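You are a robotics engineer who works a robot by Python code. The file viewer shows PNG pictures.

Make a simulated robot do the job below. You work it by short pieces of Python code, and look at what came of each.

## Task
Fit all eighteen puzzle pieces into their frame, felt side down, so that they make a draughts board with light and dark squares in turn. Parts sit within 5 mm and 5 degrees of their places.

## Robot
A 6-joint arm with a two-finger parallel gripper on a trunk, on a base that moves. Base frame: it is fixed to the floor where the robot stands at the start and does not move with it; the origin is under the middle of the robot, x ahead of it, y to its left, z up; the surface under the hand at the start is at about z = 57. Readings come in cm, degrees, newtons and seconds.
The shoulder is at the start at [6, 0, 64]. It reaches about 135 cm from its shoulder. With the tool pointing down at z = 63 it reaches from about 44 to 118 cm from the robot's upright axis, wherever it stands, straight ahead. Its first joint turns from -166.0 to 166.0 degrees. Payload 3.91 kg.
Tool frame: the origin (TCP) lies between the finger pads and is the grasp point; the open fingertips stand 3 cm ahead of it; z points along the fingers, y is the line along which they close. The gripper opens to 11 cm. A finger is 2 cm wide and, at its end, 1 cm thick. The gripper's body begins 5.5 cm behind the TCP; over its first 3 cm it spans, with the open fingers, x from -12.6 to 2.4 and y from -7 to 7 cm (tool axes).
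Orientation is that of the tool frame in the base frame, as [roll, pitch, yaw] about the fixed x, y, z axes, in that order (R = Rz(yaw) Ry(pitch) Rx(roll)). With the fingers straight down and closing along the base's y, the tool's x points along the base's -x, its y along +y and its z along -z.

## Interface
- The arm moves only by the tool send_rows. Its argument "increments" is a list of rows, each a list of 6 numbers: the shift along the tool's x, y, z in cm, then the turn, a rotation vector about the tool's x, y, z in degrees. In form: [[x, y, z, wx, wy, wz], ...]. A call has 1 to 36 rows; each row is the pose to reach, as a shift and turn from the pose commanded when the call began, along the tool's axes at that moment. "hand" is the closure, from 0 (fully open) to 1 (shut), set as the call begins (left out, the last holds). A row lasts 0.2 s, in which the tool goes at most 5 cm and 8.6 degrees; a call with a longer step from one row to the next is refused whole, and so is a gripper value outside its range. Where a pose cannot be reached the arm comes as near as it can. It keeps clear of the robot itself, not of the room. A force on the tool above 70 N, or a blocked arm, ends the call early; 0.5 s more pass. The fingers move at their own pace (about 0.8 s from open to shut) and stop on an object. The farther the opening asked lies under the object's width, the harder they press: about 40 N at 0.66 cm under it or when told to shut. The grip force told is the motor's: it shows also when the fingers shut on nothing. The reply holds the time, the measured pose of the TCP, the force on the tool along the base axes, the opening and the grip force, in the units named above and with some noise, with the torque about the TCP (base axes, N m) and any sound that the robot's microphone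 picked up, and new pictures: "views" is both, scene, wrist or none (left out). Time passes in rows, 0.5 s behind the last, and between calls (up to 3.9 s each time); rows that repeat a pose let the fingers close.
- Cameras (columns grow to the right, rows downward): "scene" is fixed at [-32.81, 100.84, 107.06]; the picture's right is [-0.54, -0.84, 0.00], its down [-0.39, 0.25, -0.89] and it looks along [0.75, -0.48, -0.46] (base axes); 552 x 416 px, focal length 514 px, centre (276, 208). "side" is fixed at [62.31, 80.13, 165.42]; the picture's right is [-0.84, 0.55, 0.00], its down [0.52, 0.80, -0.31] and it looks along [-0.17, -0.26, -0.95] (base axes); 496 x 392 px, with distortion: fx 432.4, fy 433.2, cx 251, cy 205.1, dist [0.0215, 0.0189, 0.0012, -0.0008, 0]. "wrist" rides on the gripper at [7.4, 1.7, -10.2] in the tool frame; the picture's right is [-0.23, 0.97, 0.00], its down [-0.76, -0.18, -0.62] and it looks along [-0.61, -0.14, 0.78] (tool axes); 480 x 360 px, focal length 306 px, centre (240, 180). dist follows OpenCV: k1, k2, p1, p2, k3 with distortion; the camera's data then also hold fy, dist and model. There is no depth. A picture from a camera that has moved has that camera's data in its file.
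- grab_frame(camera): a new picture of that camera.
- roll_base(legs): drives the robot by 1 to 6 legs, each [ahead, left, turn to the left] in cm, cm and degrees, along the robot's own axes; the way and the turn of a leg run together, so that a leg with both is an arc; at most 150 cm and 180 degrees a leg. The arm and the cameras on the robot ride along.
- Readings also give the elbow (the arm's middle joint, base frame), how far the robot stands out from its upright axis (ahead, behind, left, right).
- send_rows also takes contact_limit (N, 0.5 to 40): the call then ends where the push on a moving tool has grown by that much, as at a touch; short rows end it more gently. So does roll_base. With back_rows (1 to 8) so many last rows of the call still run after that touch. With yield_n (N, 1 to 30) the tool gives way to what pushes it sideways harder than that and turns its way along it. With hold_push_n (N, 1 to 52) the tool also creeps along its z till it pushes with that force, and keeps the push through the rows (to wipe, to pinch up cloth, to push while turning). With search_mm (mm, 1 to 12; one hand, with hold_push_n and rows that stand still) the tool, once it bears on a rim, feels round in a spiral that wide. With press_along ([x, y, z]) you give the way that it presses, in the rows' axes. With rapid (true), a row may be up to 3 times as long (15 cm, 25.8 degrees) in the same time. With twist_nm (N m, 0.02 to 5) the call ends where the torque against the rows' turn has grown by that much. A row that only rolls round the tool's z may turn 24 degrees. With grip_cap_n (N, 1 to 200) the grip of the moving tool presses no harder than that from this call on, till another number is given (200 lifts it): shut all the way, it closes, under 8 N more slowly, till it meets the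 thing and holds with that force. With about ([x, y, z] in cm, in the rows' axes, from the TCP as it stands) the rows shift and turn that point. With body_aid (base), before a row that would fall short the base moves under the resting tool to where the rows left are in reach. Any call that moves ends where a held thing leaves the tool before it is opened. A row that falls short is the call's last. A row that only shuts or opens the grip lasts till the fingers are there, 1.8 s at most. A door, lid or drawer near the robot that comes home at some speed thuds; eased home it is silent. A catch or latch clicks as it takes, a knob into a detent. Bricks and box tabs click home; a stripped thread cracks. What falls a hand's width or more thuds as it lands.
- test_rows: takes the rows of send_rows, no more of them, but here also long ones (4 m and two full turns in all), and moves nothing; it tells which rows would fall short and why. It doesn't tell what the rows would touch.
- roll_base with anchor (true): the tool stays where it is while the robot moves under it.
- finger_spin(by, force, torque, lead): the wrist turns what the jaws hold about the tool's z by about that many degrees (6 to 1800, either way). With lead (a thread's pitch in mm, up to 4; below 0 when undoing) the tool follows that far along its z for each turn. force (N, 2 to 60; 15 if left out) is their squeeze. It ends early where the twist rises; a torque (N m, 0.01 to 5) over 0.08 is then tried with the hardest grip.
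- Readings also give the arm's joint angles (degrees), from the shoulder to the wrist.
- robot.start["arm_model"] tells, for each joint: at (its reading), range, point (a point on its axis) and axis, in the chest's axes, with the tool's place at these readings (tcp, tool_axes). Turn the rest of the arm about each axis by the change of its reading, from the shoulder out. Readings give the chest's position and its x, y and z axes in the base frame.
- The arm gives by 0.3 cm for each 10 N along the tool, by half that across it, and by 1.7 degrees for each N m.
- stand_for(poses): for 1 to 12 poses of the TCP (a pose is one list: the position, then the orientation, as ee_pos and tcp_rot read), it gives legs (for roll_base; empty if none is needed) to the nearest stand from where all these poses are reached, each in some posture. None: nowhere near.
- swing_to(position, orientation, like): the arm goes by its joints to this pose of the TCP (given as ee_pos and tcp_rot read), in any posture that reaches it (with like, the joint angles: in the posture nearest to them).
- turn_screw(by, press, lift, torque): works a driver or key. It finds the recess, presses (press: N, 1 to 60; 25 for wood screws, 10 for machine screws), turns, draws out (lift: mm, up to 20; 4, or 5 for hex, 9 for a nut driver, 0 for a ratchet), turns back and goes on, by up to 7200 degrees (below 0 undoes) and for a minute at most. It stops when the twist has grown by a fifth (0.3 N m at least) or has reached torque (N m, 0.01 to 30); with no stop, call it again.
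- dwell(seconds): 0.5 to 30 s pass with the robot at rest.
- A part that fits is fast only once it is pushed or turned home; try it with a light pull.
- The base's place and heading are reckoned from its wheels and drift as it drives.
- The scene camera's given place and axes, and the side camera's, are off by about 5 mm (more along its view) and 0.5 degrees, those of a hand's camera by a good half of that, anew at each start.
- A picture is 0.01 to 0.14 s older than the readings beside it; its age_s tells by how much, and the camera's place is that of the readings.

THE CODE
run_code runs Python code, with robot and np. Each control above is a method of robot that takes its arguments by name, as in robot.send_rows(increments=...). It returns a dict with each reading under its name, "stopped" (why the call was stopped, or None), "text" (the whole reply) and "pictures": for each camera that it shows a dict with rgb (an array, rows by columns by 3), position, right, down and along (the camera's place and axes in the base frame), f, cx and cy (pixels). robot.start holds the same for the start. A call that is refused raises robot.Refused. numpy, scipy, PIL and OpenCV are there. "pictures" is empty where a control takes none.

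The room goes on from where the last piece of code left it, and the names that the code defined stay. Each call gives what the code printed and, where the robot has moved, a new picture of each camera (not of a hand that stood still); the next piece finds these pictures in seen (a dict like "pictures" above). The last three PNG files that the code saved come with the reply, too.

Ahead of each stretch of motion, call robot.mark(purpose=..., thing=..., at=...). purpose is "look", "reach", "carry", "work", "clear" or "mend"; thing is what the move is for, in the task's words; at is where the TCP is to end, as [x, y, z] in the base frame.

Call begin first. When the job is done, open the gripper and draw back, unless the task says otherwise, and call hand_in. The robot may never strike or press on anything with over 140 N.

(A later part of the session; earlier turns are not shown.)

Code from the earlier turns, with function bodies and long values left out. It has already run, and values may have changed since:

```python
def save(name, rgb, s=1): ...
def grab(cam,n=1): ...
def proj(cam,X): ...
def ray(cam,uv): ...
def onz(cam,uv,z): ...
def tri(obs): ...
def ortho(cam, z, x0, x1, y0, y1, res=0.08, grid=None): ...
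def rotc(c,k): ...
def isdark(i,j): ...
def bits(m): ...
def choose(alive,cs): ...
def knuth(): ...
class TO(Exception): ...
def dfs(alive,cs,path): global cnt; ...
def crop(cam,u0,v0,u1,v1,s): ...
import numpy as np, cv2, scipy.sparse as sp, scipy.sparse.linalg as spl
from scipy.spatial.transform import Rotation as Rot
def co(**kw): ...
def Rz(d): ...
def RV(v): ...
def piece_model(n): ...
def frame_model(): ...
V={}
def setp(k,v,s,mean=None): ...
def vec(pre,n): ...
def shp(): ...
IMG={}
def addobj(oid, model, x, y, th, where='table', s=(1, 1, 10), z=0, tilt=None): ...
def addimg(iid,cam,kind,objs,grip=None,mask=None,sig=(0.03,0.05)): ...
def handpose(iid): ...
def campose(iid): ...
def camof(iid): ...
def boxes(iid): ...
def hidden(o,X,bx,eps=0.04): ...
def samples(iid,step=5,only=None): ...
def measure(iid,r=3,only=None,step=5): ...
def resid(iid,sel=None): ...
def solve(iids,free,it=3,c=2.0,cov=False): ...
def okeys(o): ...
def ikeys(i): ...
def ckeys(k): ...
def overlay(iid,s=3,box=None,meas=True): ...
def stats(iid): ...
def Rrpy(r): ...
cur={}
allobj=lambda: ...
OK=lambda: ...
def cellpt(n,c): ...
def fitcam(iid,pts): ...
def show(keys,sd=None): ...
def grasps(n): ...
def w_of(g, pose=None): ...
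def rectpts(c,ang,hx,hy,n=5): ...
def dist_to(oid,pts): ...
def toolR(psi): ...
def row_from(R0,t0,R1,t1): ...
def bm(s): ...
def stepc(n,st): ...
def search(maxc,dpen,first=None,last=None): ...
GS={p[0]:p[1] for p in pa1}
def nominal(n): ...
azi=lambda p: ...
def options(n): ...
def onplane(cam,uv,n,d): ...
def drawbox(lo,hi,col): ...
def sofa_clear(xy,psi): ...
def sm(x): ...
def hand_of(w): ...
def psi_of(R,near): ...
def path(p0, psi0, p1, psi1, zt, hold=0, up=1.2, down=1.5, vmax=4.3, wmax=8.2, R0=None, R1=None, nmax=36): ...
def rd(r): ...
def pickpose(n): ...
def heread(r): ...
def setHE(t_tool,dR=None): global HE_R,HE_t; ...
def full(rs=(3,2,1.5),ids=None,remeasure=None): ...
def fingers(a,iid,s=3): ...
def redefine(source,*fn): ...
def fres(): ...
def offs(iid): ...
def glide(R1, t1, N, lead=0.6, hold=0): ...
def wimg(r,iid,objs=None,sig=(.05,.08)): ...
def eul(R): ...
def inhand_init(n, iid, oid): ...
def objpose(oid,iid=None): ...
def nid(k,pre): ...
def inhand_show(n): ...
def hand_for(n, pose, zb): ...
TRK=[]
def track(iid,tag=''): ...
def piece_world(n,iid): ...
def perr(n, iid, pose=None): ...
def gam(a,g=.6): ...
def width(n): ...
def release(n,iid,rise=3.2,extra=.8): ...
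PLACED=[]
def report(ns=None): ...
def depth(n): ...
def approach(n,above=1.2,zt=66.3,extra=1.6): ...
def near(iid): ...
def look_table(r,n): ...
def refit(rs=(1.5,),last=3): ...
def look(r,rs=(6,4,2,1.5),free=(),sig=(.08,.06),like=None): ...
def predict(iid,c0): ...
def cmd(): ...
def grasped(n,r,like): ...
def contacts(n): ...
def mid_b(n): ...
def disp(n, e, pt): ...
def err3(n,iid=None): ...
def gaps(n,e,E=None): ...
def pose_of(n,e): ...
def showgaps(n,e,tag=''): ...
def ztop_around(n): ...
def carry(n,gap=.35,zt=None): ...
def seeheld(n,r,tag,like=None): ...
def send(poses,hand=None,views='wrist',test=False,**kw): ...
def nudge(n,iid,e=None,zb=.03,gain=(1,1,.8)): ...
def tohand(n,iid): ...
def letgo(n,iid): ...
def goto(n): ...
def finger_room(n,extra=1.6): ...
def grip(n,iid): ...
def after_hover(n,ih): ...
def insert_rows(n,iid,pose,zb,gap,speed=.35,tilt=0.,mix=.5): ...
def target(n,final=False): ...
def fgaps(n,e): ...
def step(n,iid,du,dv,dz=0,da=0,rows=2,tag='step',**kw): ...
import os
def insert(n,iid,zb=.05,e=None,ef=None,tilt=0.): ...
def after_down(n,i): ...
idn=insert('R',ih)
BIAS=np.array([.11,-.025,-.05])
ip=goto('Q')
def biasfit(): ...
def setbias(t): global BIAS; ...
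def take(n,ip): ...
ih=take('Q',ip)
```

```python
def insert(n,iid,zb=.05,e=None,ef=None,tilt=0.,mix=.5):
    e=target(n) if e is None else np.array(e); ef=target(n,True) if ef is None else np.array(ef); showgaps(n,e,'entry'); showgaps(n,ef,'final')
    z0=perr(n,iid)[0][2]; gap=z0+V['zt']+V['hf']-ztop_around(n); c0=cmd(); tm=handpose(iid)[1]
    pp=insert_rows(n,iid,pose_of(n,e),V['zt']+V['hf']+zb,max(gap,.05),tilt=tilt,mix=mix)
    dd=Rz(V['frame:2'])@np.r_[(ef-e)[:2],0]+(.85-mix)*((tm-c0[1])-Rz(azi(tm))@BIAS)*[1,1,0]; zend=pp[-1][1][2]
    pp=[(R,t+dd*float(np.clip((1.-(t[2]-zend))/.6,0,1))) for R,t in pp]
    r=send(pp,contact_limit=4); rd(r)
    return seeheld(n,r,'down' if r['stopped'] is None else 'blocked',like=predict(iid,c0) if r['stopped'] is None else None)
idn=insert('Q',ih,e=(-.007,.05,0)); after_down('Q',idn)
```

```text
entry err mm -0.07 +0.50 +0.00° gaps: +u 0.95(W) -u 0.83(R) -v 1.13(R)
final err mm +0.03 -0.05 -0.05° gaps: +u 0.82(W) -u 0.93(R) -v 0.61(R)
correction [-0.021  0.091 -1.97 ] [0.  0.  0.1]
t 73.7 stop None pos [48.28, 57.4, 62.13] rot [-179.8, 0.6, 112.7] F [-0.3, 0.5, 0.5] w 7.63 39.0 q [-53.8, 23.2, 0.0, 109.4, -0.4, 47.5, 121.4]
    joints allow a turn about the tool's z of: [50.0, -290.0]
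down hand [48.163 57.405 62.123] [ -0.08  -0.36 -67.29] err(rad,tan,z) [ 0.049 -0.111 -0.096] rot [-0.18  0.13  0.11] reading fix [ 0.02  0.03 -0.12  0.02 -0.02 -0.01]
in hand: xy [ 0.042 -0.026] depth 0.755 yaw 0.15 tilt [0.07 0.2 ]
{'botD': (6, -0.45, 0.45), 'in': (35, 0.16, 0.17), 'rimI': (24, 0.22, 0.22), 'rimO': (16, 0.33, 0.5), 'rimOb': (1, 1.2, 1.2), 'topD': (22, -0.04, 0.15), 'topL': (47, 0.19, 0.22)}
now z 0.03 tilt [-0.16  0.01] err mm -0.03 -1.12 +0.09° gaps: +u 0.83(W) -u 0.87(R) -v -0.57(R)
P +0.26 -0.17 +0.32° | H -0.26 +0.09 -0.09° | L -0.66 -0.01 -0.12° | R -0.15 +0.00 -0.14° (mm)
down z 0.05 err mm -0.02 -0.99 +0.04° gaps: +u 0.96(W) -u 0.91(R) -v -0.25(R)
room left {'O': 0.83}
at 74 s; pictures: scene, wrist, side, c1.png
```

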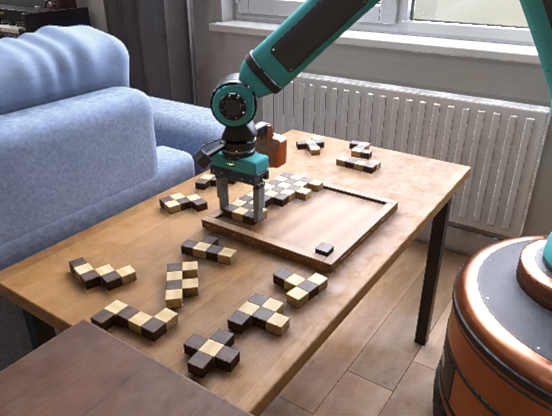

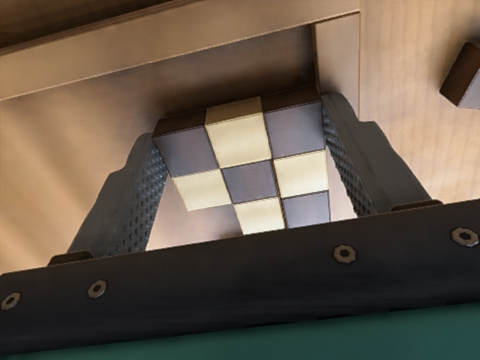

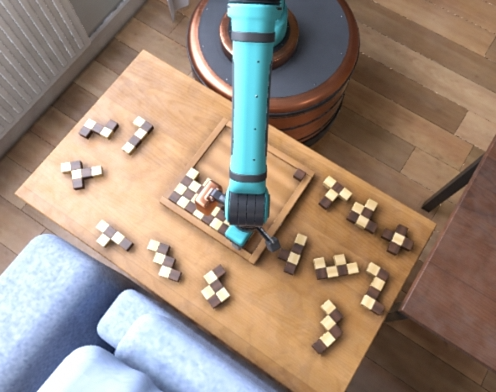

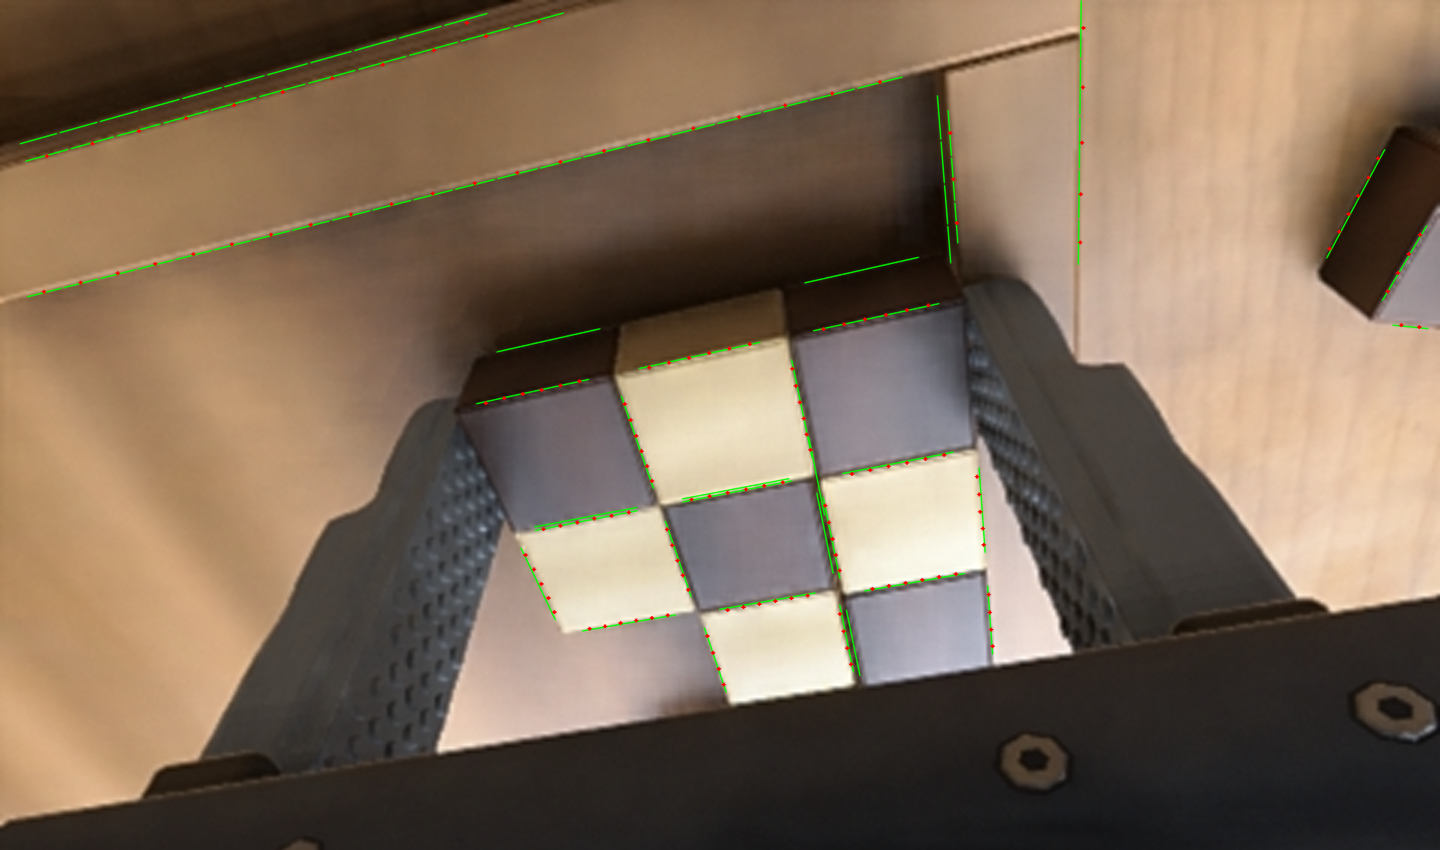

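```python
AM=robot.start['arm_model']; JI=[0,1,3,4,5,6]
def fk(q):
    R=np.eye(3);t=np.zeros(3); ax=[];pt=[]
    for j in JI:
        a=R@np.array(AM['axis'][j]); a/=np.linalg.norm(a); p=R@np.array(AM['point'][j])+t; ax.append(a);pt.append(p)
        Rj=Rot.from_rotvec(a*np.radians(q[j]-AM['at'][j])).as_matrix(); R=Rj@R; t=Rj@(t-p)+p
    x=R@np.array(AM['tcp'])+t
    J=np.array([np.r_[np.cross(a,x-p)*np.pi/180,a] for a,p in zip(ax,pt)]).T
    return x+[6.15,.07,63.89],J
prev=None
np.set_printoptions(suppress=True,linewidth=200)
for iid,tag,Rc,tc,r_ in TRK:
    if tag=='' : continue
    R,t=handpose(iid); x,J=fk(r_['joint angles']); e=np.r_[t-tc-[.07,.04,-.05],np.degrees(Rot.from_matrix(R@Rc.T).as_rotvec())]; eq=np.linalg.solve(J,e)
    dq=np.linalg.solve(J,np.r_[tc-prev[1],np.degrees(Rot.from_matrix(Rc@prev[0].T).as_rotvec())]) if prev and tag not in('pre','hover') else (np.array(r_['joint angles'])-prev[2])[JI] if prev else np.zeros(6)
    print('%-6s'%tag,'t%5.1f'%r_['clock'],'err',' '.join('%+.3f'%v for v in eq),' cmd step',' '.join('%+7.2f'%v for v in dq),' xyz',e[:3].round(3))
    prev=(Rc,tc,np.array(r_['joint angles']))
def renew(ms,iids,s=(.04,.04,.4)):
    for m in ms:
        old=cur[m]; oid=nid('o',m); addobj(oid,m,*vec(old+':',3),where='floor',s=s); cur[m]=oid
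        for i in iids: IMG[i]['objs']=[oid if o==old else o for o in IMG[i]['objs']]
renew(['R'],[idn]); sd=refit((2,1.5)); report(); showgaps('Q',err3('Q',idn))
```

```text
hover  t 12.5 err +0.004 -0.061 +0.125 -0.003 -0.186 -0.149  cmd step   +0.00   +0.00   +0.00   +0.00   +0.00   +0.00  xyz [-0.041 -0.038 -0.024]
down   t 14.1 err +0.012 -0.035 +0.220 -0.036 -0.411 -0.100  cmd step   -0.02   +0.72   +0.48   +0.02   -1.07   +0.46  xyz [-0.042 -0.061 -0.119]
up     t 16.2 err -0.028 -0.036 +0.071 -0.167 -0.090 +0.057  cmd step   +0.00   -2.00   -1.32   -0.01   +3.33   +0.01  xyz [-0.021 -0.032 -0.014]
pre    t 19.6 err -0.072 +0.112 -0.171 -0.262 +0.142 +0.191  cmd step  -21.50  +24.10  -37.30   -0.40  +13.00 +109.00  xyz [ 0.013  0.084 -0.027]
grip   t 22.0 err -0.016 +0.028 +0.006 +0.102 -0.095 -0.066  cmd step   -0.03   +0.87   +0.91   +0.27   -1.86   -0.12  xyz [-0.034  0.054 -0.049]
hover  t 28.4 err +0.006 -0.024 +0.026 +0.069 -0.088 +0.026  cmd step  +16.00  -24.70  +38.00   -0.80  -13.00 +167.70  xyz [-0.004  0.012  0.007]
down   t 30.6 err +0.054 +0.001 -0.039 +0.236 +0.012 -0.443  cmd step   -0.01   +1.36   +0.70   -0.01   -2.06   -0.16  xyz [0.026 0.023 0.027]
nudge  t 31.2 err +0.001 +0.036 -0.074 +0.212 +0.115 -0.113  cmd step   +0.02   +0.01   +0.07   -0.00   -0.08   +0.24  xyz [-0.011  0.058  0.013]
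up     t 33.3 err +0.031 -0.042 +0.102 -0.044 -0.106 +0.014  cmd step   +0.00   -2.06   -1.31   +0.03   +3.37   -0.04  xyz [-0.015 -0.074 -0.031]
pre    t 35.2 err +0.038 -0.000 -0.053 +0.129 +0.256 -0.374  cmd step  +12.80  +10.10  -13.00   +0.60   +3.00   -8.10  xyz [-0.03  -0.034  0.041]
grip   t 37.4 err +0.106 +0.002 -0.030 +0.301 +0.153 -0.443  cmd step   -0.04   +1.10   +0.71   +0.01   -1.81   +0.46  xyz [ 0.005 -0.061  0.021]
hover  t 40.2 err -0.012 +0.164 -0.133 -0.214 +0.245 +0.307  cmd step  -16.20   -7.00   +7.10   -0.30   +0.20  +10.70  xyz [ 0.058 -0.    -0.089]
down   t 42.4 err -0.032 +0.176 -0.190 -0.188 +0.310 +0.372  cmd step   -0.03   +1.24   +0.68   +0.00   -1.92   -0.03  xyz [ 0.056  0.043 -0.064]
nudge  t 42.9 err -0.067 +0.172 -0.210 -0.189 +0.307 +0.461  cmd step   +0.04   -0.02   +0.03   +0.00   -0.01   -0.09  xyz [ 0.041  0.086 -0.045]
step   t 43.6 err -0.109 +0.077 -0.042 -0.243 +0.100 +0.364  cmd step   +0.04   -0.01   +0.01   -0.00   -0.00   -0.04  xyz [-0.044  0.047 -0.058]
up     t 45.7 err +0.047 -0.088 +0.159 +0.022 -0.334 +0.143  cmd step   +0.00   -1.91   -1.30   -0.01   +3.21   +0.01  xyz [ 0.014 -0.056 -0.02 ]
pre    t 48.9 err +0.149 -0.095 -0.032 +0.457 +0.242 -0.536  cmd step  +14.70  -20.90  +30.70   +0.30   -9.50 -100.60  xyz [-0.044 -0.025  0.085]
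grip   t 51.4 err -0.165 -0.075 +0.029 -0.310 +0.036 +0.222  cmd step   -0.01   +2.29   +1.05   -0.03   -3.34   +0.28  xyz [-0.059  0.02   0.033]
hover  t 55.6 err -0.050 +0.015 -0.111 -0.345 +0.299 +0.361  cmd step  -18.50  +21.30  -33.90   -0.10  +12.50  -76.10  xyz [ 0.023 -0.021  0.068]
down   t 57.7 err -0.138 +0.047 -0.129 -0.445 +0.283 +0.538  cmd step   -0.01   +1.29   +0.65   -0.01   -1.94   +0.09  xyz [-0.025  0.05   0.039]
up     t 59.8 err -0.084 +0.042 -0.132 -0.250 +0.324 +0.295  cmd step   +0.00   -1.86   -1.27   +0.02   +3.13   -0.03  xyz [-0.021  0.027  0.052]
pre    t 62.9 err +0.159 -0.119 -0.022 +0.046 +0.408 -0.125  cmd step  +40.30  -20.40  +30.80   +0.50   -9.90  -23.10  xyz [-0.101 -0.123  0.1  ]
grip   t 65.7 err +0.031 -0.146 +0.055 +0.227 +0.012 -0.312  cmd step   -0.08   +2.07   +0.79   +0.01   -2.86   +0.05  xyz [-0.06   0.015  0.071]
hover  t 71.4 err -0.013 +0.083 -0.131 -0.151 +0.224 -0.074  cmd step  -43.70  +21.20  -34.60   -0.50  +13.70 +206.80  xyz [ 0.045  0.019 -0.   ]
down   t 73.7 err -0.001 +0.032 -0.032 -0.245 +0.147 +0.055  cmd step   -0.02   +1.18   +0.66   -0.01   -1.85   -0.06  xyz [ 0.038 -0.057 -0.016]
P +0.23 -0.16 +0.32° | H -0.27 +0.11 -0.09° | L -0.65 +0.04 -0.14° | R -0.54 -0.61 -0.03° (mm)
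 err mm -0.28 -0.91 +0.05° gaps: +u 1.17(W) -u 1.11(R) -v 0.51(R)
at 74 s; pictures: none, as the robot has not moved
```

```python
def nbrs(n): return [m for m in PLACED if m!=n and m in {x for _,_,x in contacts(n)}]
def letgo(n,iid,ren=()):
    c0=cmd(); r=release(n,iid); renew(ren,[],s=(.03,.03,.3)); i=look(r,free=[cur[n]]+[cur[m] for m in ren],like=predict(iid,c0)); track(i,'up'); print(stats(i))
    sd=refit(); report(); save('c2.png',overlay(i,3)[:850]); return i
iu=letgo('Q',idn)
assert abs(err3('Q')[:2]).max()<.15
ip=goto('O'); print(finger_room('O'))
```

```text
t 75.8 stop None pos [48.16, 57.37, 65.4] rot [-179.8, 0.6, 112.7] F [-0.1, 0.1, -0.2] w 8.5 0.0 q [-53.9, 21.4, 0.0, 108.2, -0.4, 50.6, 121.4]
    joints allow a turn about the tool's z of: [50.0, -290.0]
up hand [48.058 57.485 65.438] [ -0.15  -0.41 -67.25] err(rad,tan,z) [0.051 0.021 0.019] rot [-0.19  0.22  0.15] reading fix [ 0.04  0.12 -0.08  0.04  0.02  0.02]
{'botD': (9, 0.13, 0.13), 'in': (39, 0.07, 0.12), 'rimI': (26, -0.0, 0.06), 'rimIb': (4, 0.06, 0.06), 'rimO': (22, 0.13, 0.14), 'topD': (38, -0.01, 0.13), 'topL': (61, 0.01, 0.17)}
P +0.27 -0.18 +0.32° | H -0.24 +0.07 -0.09° | L -0.63 -0.03 -0.13° | R -0.33 -0.37 -0.20° | Q -0.40 -0.98 -0.22° (mm)
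15 every row is in reach sofa 20.7
t 79.1 stop None pos [55.37, 15.61, 62.82] rot [179.7, 0.0, -158.5] F [0.6, -0.6, 0.6] w 6.72 0.1 q [-17.5, 7.6, 0.0, 131.8, 0.3, 40.4, -4.2]
    joints allow a turn about the tool's z of: [170.0, -160.0]
{'botD': (7, 0.54, 0.54), 'in': (23, 0.06, 0.1), 'topD': (21, 0.23, 0.49), 'topL': (35, -0.01, 0.15)}
pre hand [55.336 15.566 62.855] [ 0.21  0.11 21.44] err(rad,tan,z) [ 0.149 -0.053 -0.006] rot [0.2  0.13 0.01] reading fix [-0.06  0.02  0.03  0.   -0.01  0.01]
moved [ 0.01 -0.   -0.04]
(np.float64(3.077132349173636), 'N0')
at 79 s; pictures: scene, wrist, side, c2.png, c1.png
```

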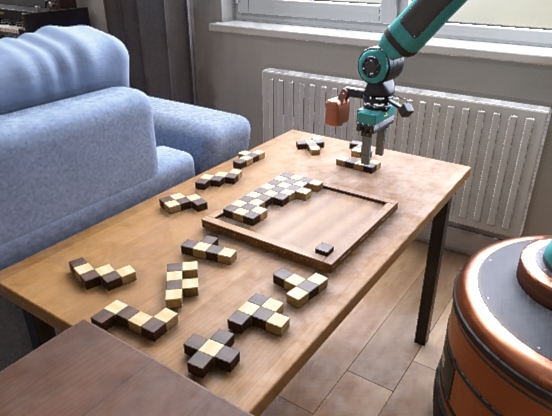

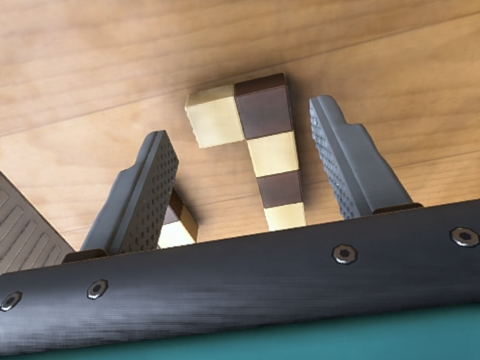

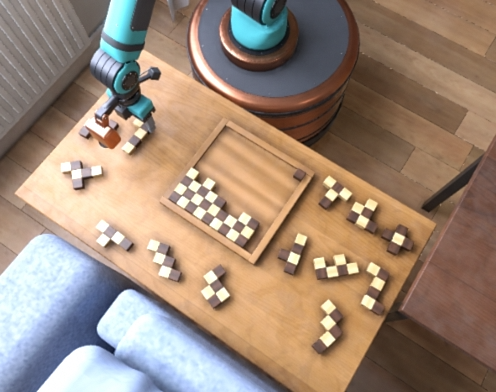

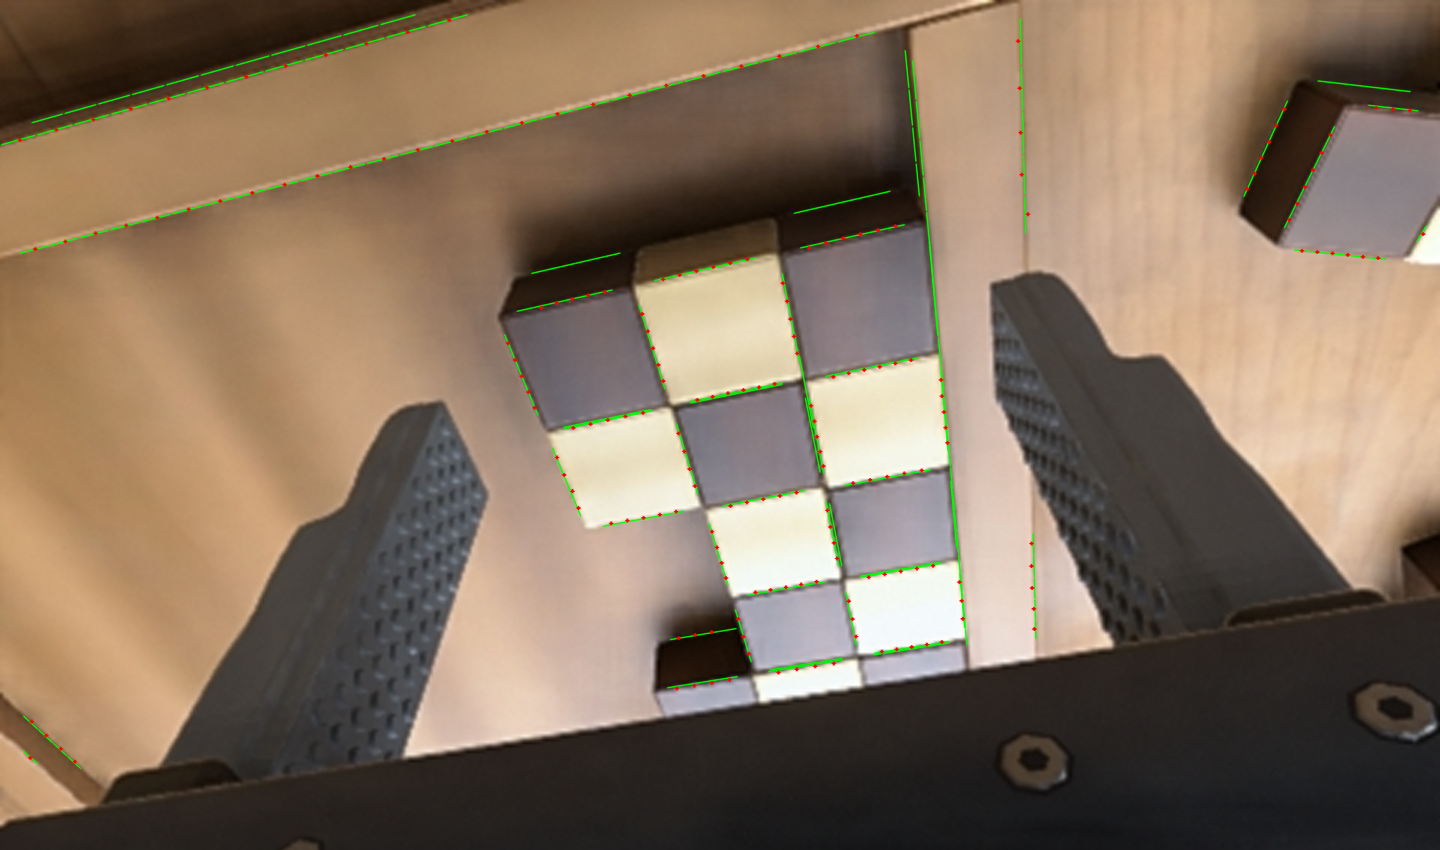

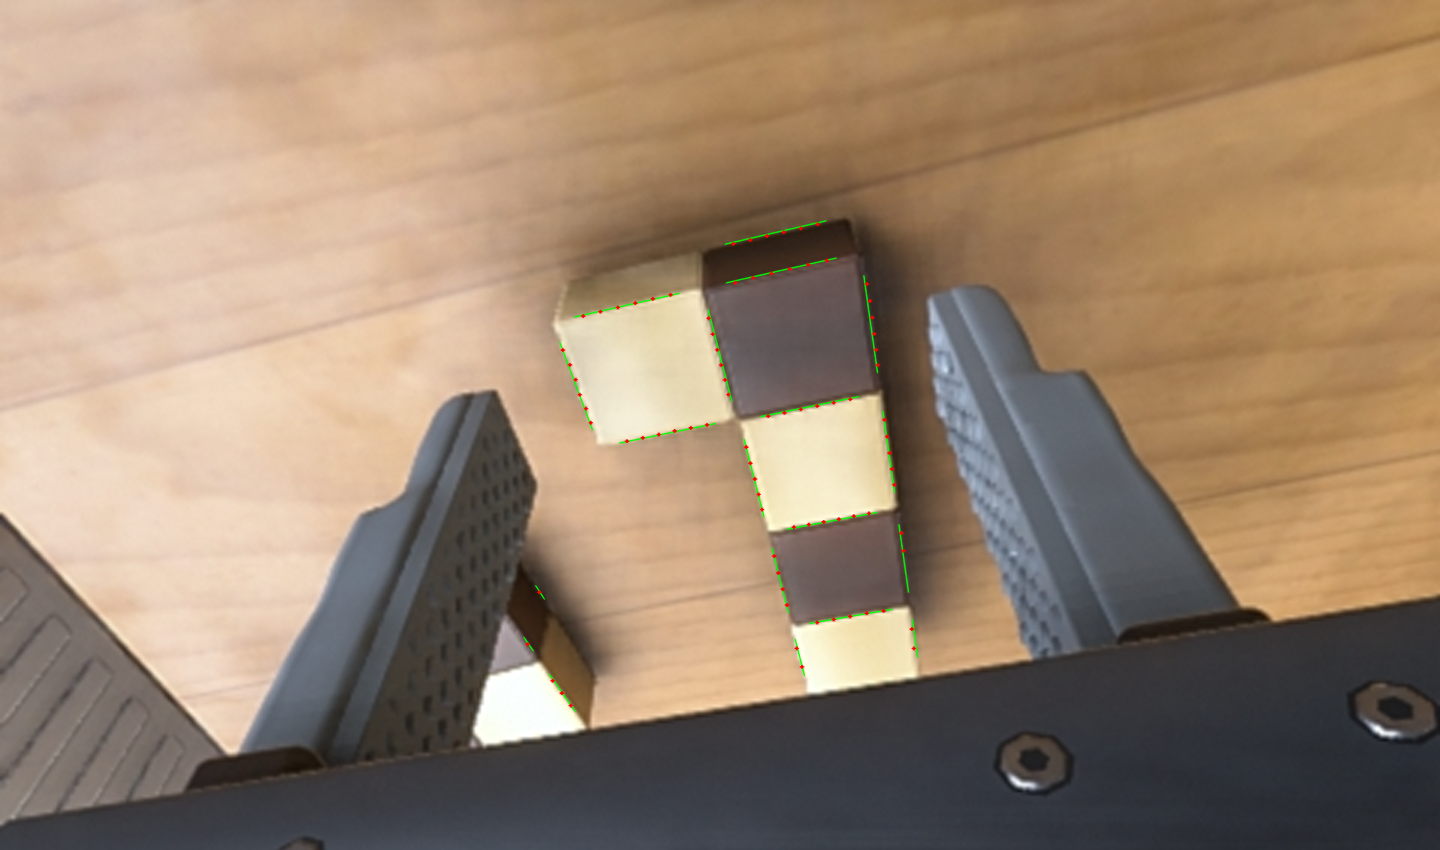

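```python
def take(n,ip,gap=None):
    setbias(pickpose(n)[0]); ig=grip(n,ip); os.remove('c2.png')
    p=nominal(n); setbias(Rz(p[2])@w_of(GS[n])[0]+[p[0],p[1],0]); print('bias',BIAS.round(3))
    ih=carry(n,gap=gap or (.5 if GS[n]['ox']>.9 else .35)); after_hover(n,ih); return ih
ih=take('O',ip)
```

```text
finger room (np.float64(3.077132349173636), 'N0')
t 80.4 stop None pos [55.23, 15.55, 60.91] rot [179.9, 0.0, -158.5] F [0.4, 0.4, 1.0] w 6.72 0.0 q [-17.6, 9.1, 0.0, 132.7, 0.2, 38.0, -4.0]
    joints allow a turn about the tool's z of: [170.0, -170.0]
t 81.6 stop None pos [55.12, 15.58, 60.97] rot [180.0, -0.1, -158.5] F [0.2, -0.8, 0.0] w 5.01 39.3 q [-17.6, 9.1, 0.0, 132.7, 0.2, 38.2, -4.0]
    mean force: [0.24, -0.09, 0.19]
    joints allow a turn about the tool's z of: [170.0, -170.0]
in hand: xy [ 0.018 -0.04 ] depth 0.763 yaw 0.24 tilt [-0.14 -0.2 ]
grip hand [55.128 15.559 60.896] [ 0.14  0.2  21.34] err(rad,tan,z) [ 0.034 -0.042 -0.023] rot [ 0.13  0.21 -0.06] reading fix [ 0.01  0.01 -0.07 -0.01 -0.   -0.  ]
{'botD': (6, 0.54, 0.54), 'in': (18, 0.09, 0.09), 'topD': (12, 0.27, 0.37), 'topL': (19, -0.03, 0.29)}
bias [ 0.088 -0.026 -0.051]
target err mm -0.23 -0.24 -0.06° gaps: +u 0.82(Q) +v 1.18(W) -v 1.43(Q)
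18 every row is in reach sofa 19.4
t 85.5 stop None pos [42.91, 56.62, 64.17] rot [179.6, -0.5, -157.5] F [0.2, 0.4, -0.4] w 5.01 39.2 q [-56.9, 19.0, 0.0, 113.3, 0.6, 47.6, 34.0]
    joints allow a turn about the tool's z of: [130.0, -200.0]
hover hand [42.803 56.638 64.268] [ 0.33  0.37 22.55] err(rad,tan,z) [ 0.117 -0.043 -0.062] rot [0.26 0.03 0.05] reading fix [ 0.07  0.03 -0.1   0.03 -0.    0.  ]
in hand: xy [ 0.021 -0.044] depth 0.765 yaw 0.24 tilt [-0.08 -0.25]
{'botD': (29, 0.46, 0.46), 'in': (78, 0.06, 0.12), 'rimO': (6, -0.49, 0.49), 'topD': (48, 0.22, 0.22), 'topL': (64, 0.07, 0.13)}
now z 2.17 tilt [0.25 0.12] err mm +0.02 -0.09 -0.01° gaps: +u 0.53(Q) +v 1.07(W) -v 1.56(Q)
P +0.30 -0.22 +0.32° | H -0.21 +0.02 -0.08° | L -0.58 -0.05 -0.11° | R -0.22 -0.33 -0.21° | Q -0.26 -0.98 -0.22° (mm)
in hand: xy [ 0.021 -0.044] depth 0.762 yaw 0.24 tilt [-0.08 -0.24]
hover err mm -0.05 -0.08 +0.01° gaps: +u 0.67(Q) +v 1.07(W) -v 1.58(Q)
at 86 s; pictures: scene, wrist, side, c1.png
```

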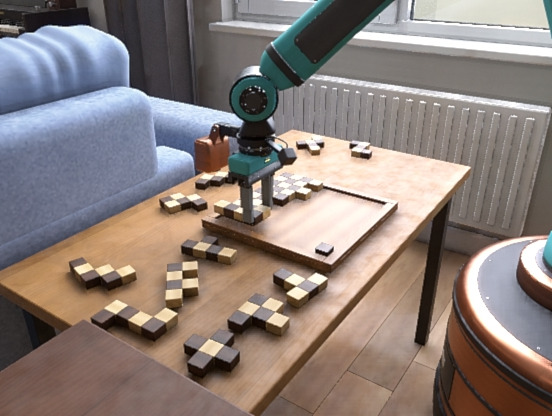

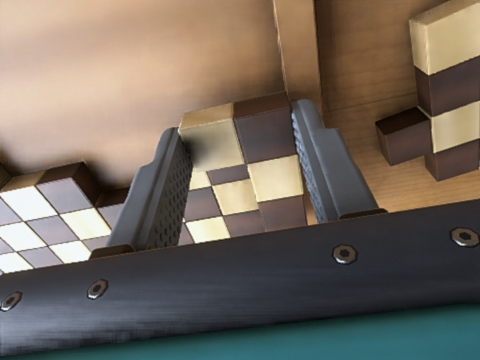

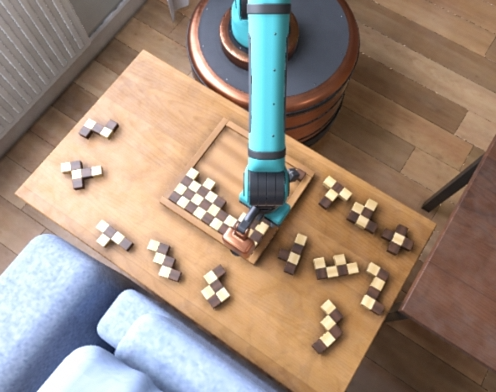

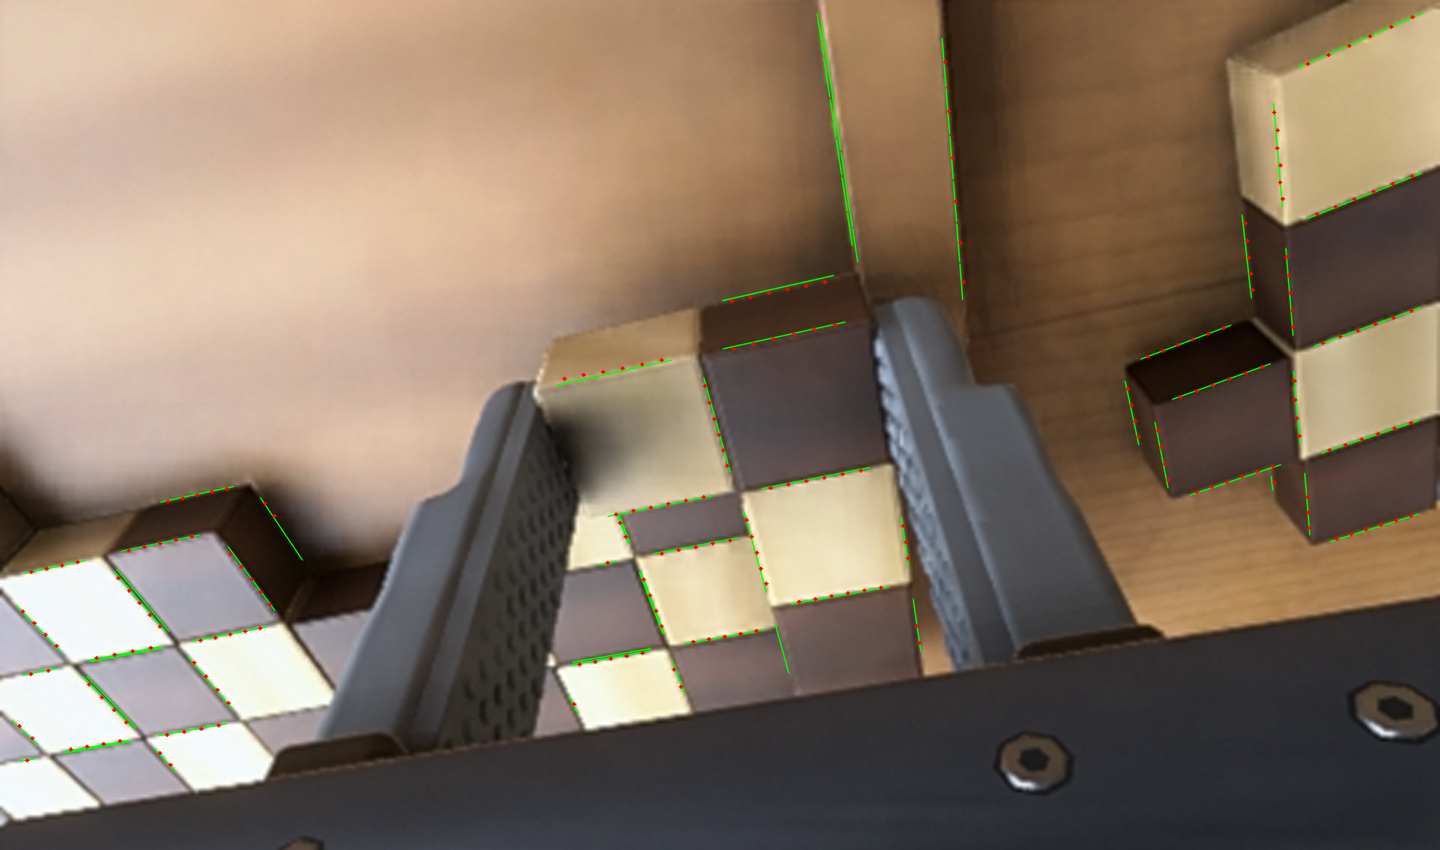

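```python
idn=insert('O',ih,zb=.06); after_down('O',idn)
```

```text
entry err mm -0.20 -0.23 -0.05° gaps: +u 0.86(Q) +v 1.19(W) -v 1.45(Q)
final err mm +0.08 -0.01 -0.08° gaps: +u 0.59(Q) +v 0.95(W) -v 1.68(Q)
correction [-0.004 -0.009 -2.111] [-0.   -0.   -0.05]
t 87.7 stop None pos [42.77, 56.66, 62.18] rot [179.6, -0.5, -157.5] F [-0.6, 0.5, -0.2] w 5.01 39.4 q [-56.9, 20.3, 0.0, 114.0, 0.6, 45.6, 34.0]
    joints allow a turn about the tool's z of: [130.0, -200.0]
down hand [42.801 56.632 62.21 ] [ 0.28  0.47 22.53] err(rad,tan,z) [ 0.076 -0.039 -0.008] rot [0.27 0.15 0.08] reading fix [-0.02 -0.04  0.    0.01 -0.01  0.12]
in hand: xy [ 0.021 -0.046] depth 0.762 yaw 0.19 tilt [-0.09 -0.24]
{'botD': (28, 0.51, 0.51), 'in': (46, 0.05, 0.08), 'rimO': (6, -0.46, 0.46), 'topD': (36, 0.2, 0.21), 'topL': (54, -0.03, 0.21)}
now z 0.10 tilt [0.19 0.24] err mm -0.05 -0.25 -0.08° gaps: +u 0.72(Q) +v 1.19(W) -v 1.44(Q)
P +0.33 -0.26 +0.33° | H -0.20 -0.01 -0.07° | L -0.56 -0.06 -0.11° | R -0.16 -0.31 -0.22° | Q -0.19 -0.98 -0.21° (mm)
down z 0.09 err mm +0.07 -0.25 -0.08° gaps: +u 0.67(Q) +v 1.21(W) -v 1.44(Q)
room left {'N': 0.65}
at 88 s; pictures: scene, wrist, side, c1.png
```

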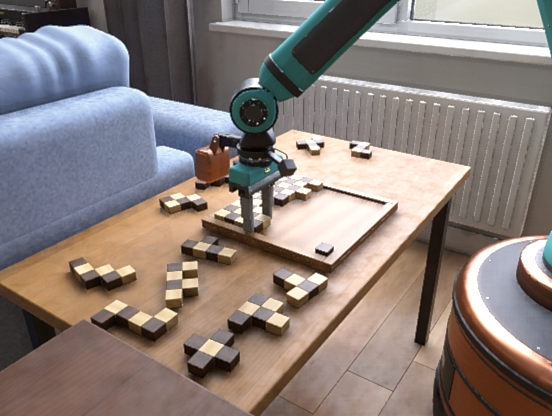

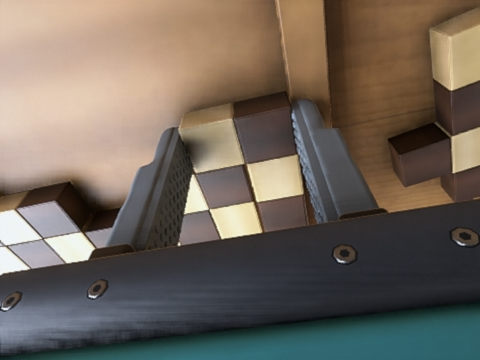

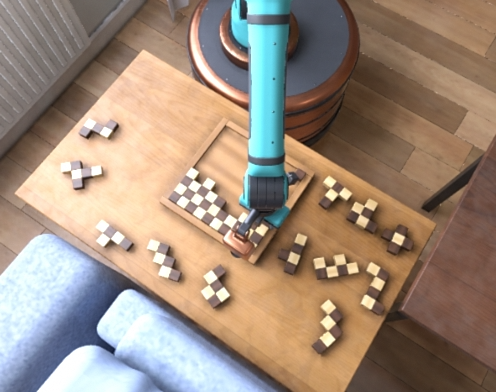

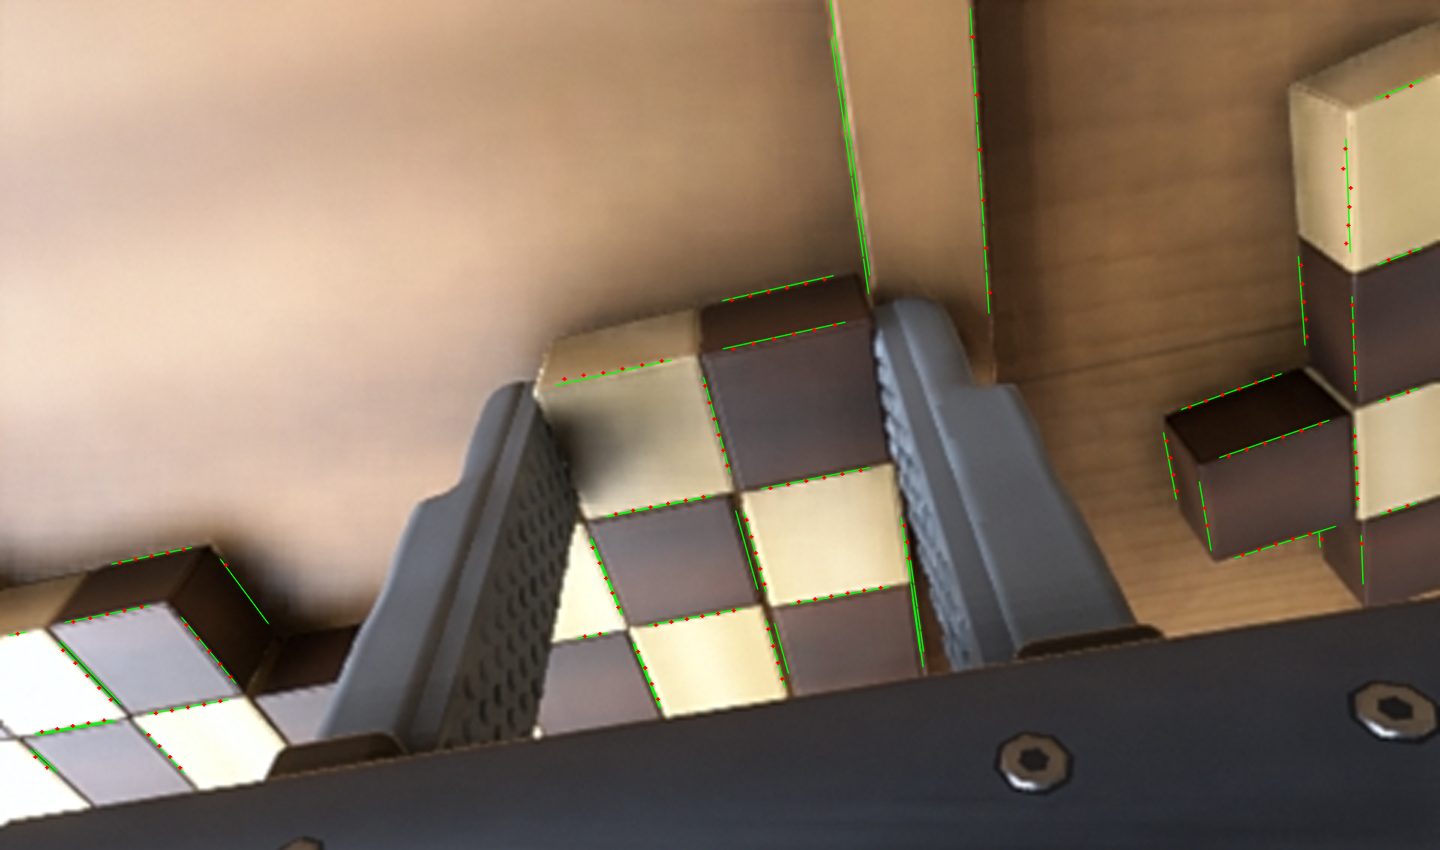

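```python
def nxt(n,idn,m,ren=()):
    iu=letgo(n,idn,ren); assert abs(err3(n)[:2]).max()<.15
    ip=goto(m); print(finger_room(m))
    a=np.vstack([overlay(iu,2)[:560],overlay(ip,2)[:560]]); os.remove('c2.png'); save('c1.png',a); return ip
ip=nxt('O',idn,'N')
```

```text
t 89.9 stop None pos [42.8, 56.69, 65.28] rot [179.7, -0.6, -157.5] F [0.4, -1.3, 0.6] w 5.91 0.1 q [-56.9, 18.5, 0.0, 112.8, 0.6, 48.8, 34.0]
    joints allow a turn about the tool's z of: [130.0, -200.0]
up hand [42.816 56.628 65.313] [ 0.26  0.51 22.53] err(rad,tan,z) [ 0.082 -0.054 -0.105] rot [0.28 0.19 0.08] reading fix [ 0.04  0.03 -0.    0.09  0.   -0.07]
{'botD': (23, 0.58, 0.58), 'in': (91, 0.0, 0.08), 'rimO': (6, -0.25, 0.25), 'topD': (55, 0.23, 0.23), 'topL': (106, -0.02, 0.11)}
P +0.36 -0.30 +0.32° | H -0.17 -0.05 -0.07° | L -0.52 -0.08 -0.09° | R -0.16 -0.31 -0.23° | Q -0.19 -0.97 -0.21° | O -0.03 -0.74 -0.01° (mm)
17 every row is in reach sofa 18.8
t 93.9 stop None pos [66.12, 9.88, 62.7] rot [179.7, -0.1, -152.2] F [0.3, -0.4, 0.1] w 9.31 0.1 q [-9.3, 14.9, 0.0, 121.7, 0.4, 43.3, -18.7]
    joints allow a turn about the tool's z of: [190.0, -150.0]
{'botD': (13, 0.32, 0.51), 'in': (24, 0.0, 0.12), 'topD': (44, 0.26, 0.41), 'topL': (24, 0.07, 0.14)}
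pre hand [66.088  9.913 62.762] [ 0.32  0.16 27.73] err(rad,tan,z) [ 0.058 -0.051 -0.087] rot [ 0.26  0.25 -0.27] reading fix [-0.09 -0.02  0.02  0.   -0.02  0.01]
moved [ 0.01  0.   -0.09]
(np.float64(7.853370973978758), 'M0')
at 94 s; pictures: scene, wrist, side, c1.png
```

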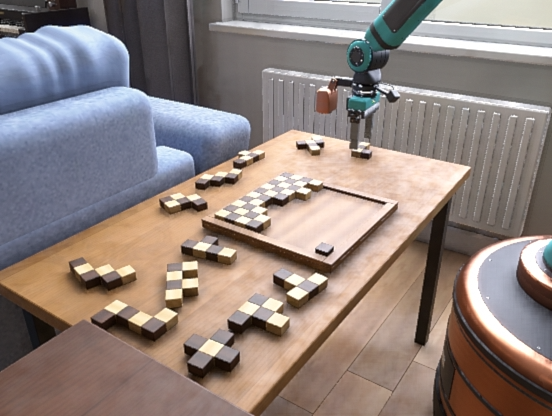

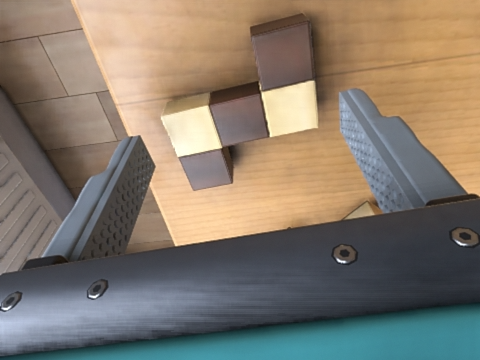

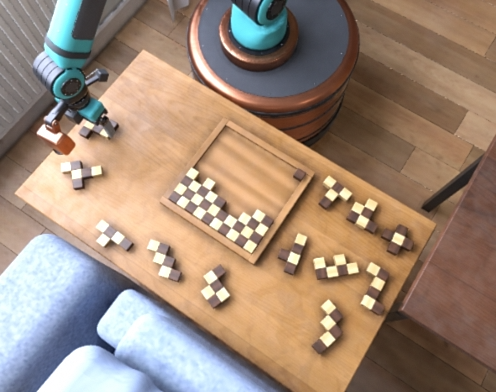

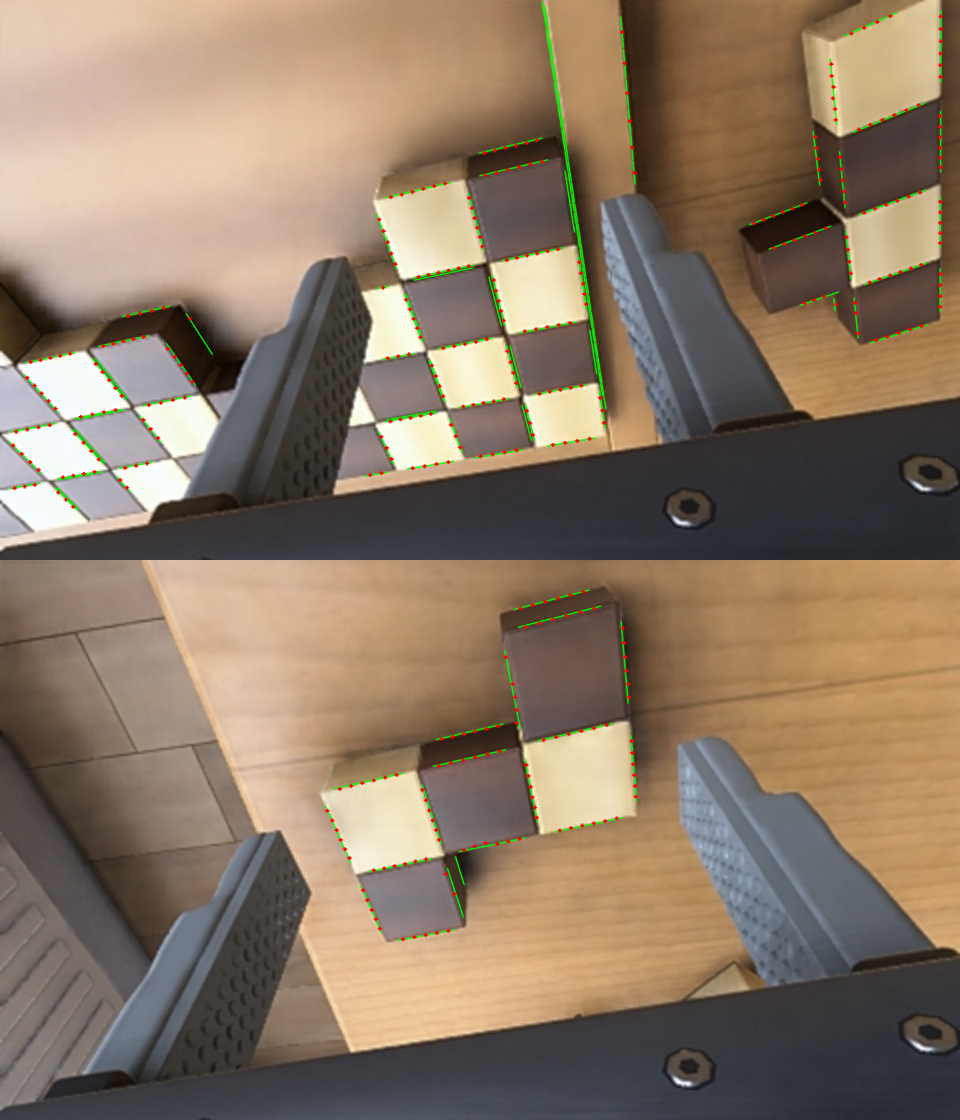

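```python
ih=take('N',ip)
```

```text
finger room (np.float64(7.853370973978758), 'M0')
t 95.2 stop None pos [66.06, 10.02, 61.04] rot [179.7, -0.1, -152.2] F [0.4, -0.7, 0.1] w 9.31 0.0 q [-9.4, 16.1, 0.0, 122.4, 0.4, 41.4, -18.7]
    joints allow a turn about the tool's z of: [190.0, -150.0]
t 96.2 stop None pos [66.06, 10.06, 60.99] rot [179.9, 0.0, -152.1] F [-0.1, -0.3, -0.1] w 7.63 39.1 q [-9.5, 16.2, 0.0, 122.4, 0.1, 41.3, -18.5]
    mean force: [-0.11, 0.12, 0.6]
    joints allow a turn about the tool's z of: [190.0, -150.0]
in hand: xy [-0.026 -0.021] depth 0.739 yaw -0.12 tilt [-0.07 -0.03]
grip hand [66.057  9.985 60.909] [ 0.07  0.03 27.88] err(rad,tan,z) [ 0.08  -0.02  -0.055] rot [ 0.06  0.05 -0.17] reading fix [-0.    0.    0.13  0.01 -0.02  0.  ]
{'botD': (12, 0.4, 0.4), 'in': (24, 0.08, 0.11), 'topD': (40, 0.19, 0.35), 'topL': (12, 0.12, 0.15)}
bias [ 0.083 -0.031 -0.036]
target err mm -0.20 -0.27 -0.11° gaps: +u 0.97(O) +v 0.43(O)
20 every row is in reach sofa 20.8
t 100.4 stop None pos [41.05, 54.5, 64.15] rot [179.9, -0.3, -157.1] F [0.4, -1.0, -0.7] w 7.63 39.7 q [-57.3, 16.9, 0.0, 116.8, 0.3, 46.3, 34.1]
    joints allow a turn about the tool's z of: [130.0, -200.0]
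hover hand [40.95  54.426 64.111] [ 0.1   0.36 22.95] err(rad,tan,z) [ 0.115 -0.054 -0.06 ] rot [0.21 0.25 0.13] reading fix [-0.1  -0.03 -0.06 -0.07 -0.02  0.08]
in hand: xy [-0.017 -0.036] depth 0.736 yaw -0.13 tilt [-0.    0.04]
{'botD': (17, 0.5, 0.5), 'in': (70, -0.01, 0.11), 'rimI': (1, -0.61, 0.61), 'rimO': (5, -0.46, 0.46), 'topD': (46, 0.33, 0.34), 'topL': (66, -0.1, 0.16)}
now z 1.99 tilt [0.09 0.4 ] err mm +0.05 -0.39 +0.01° gaps: +u 0.71(R) +v 0.52(O)
P +0.35 -0.28 +0.33° | H -0.17 -0.02 -0.08° | L -0.52 -0.06 -0.09° | R -0.14 -0.31 -0.23° | Q -0.16 -0.99 -0.21° | O +0.02 -0.74 +0.03° (mm)
in hand: xy [-0.018 -0.034] depth 0.734 yaw -0.13 tilt [-0.01  0.03]
hover err mm +0.12 -0.39 +0.01° gaps: +u 0.68(R) +v 0.50(O)
at 100 s; pictures: scene, wrist, side, c1.png
```

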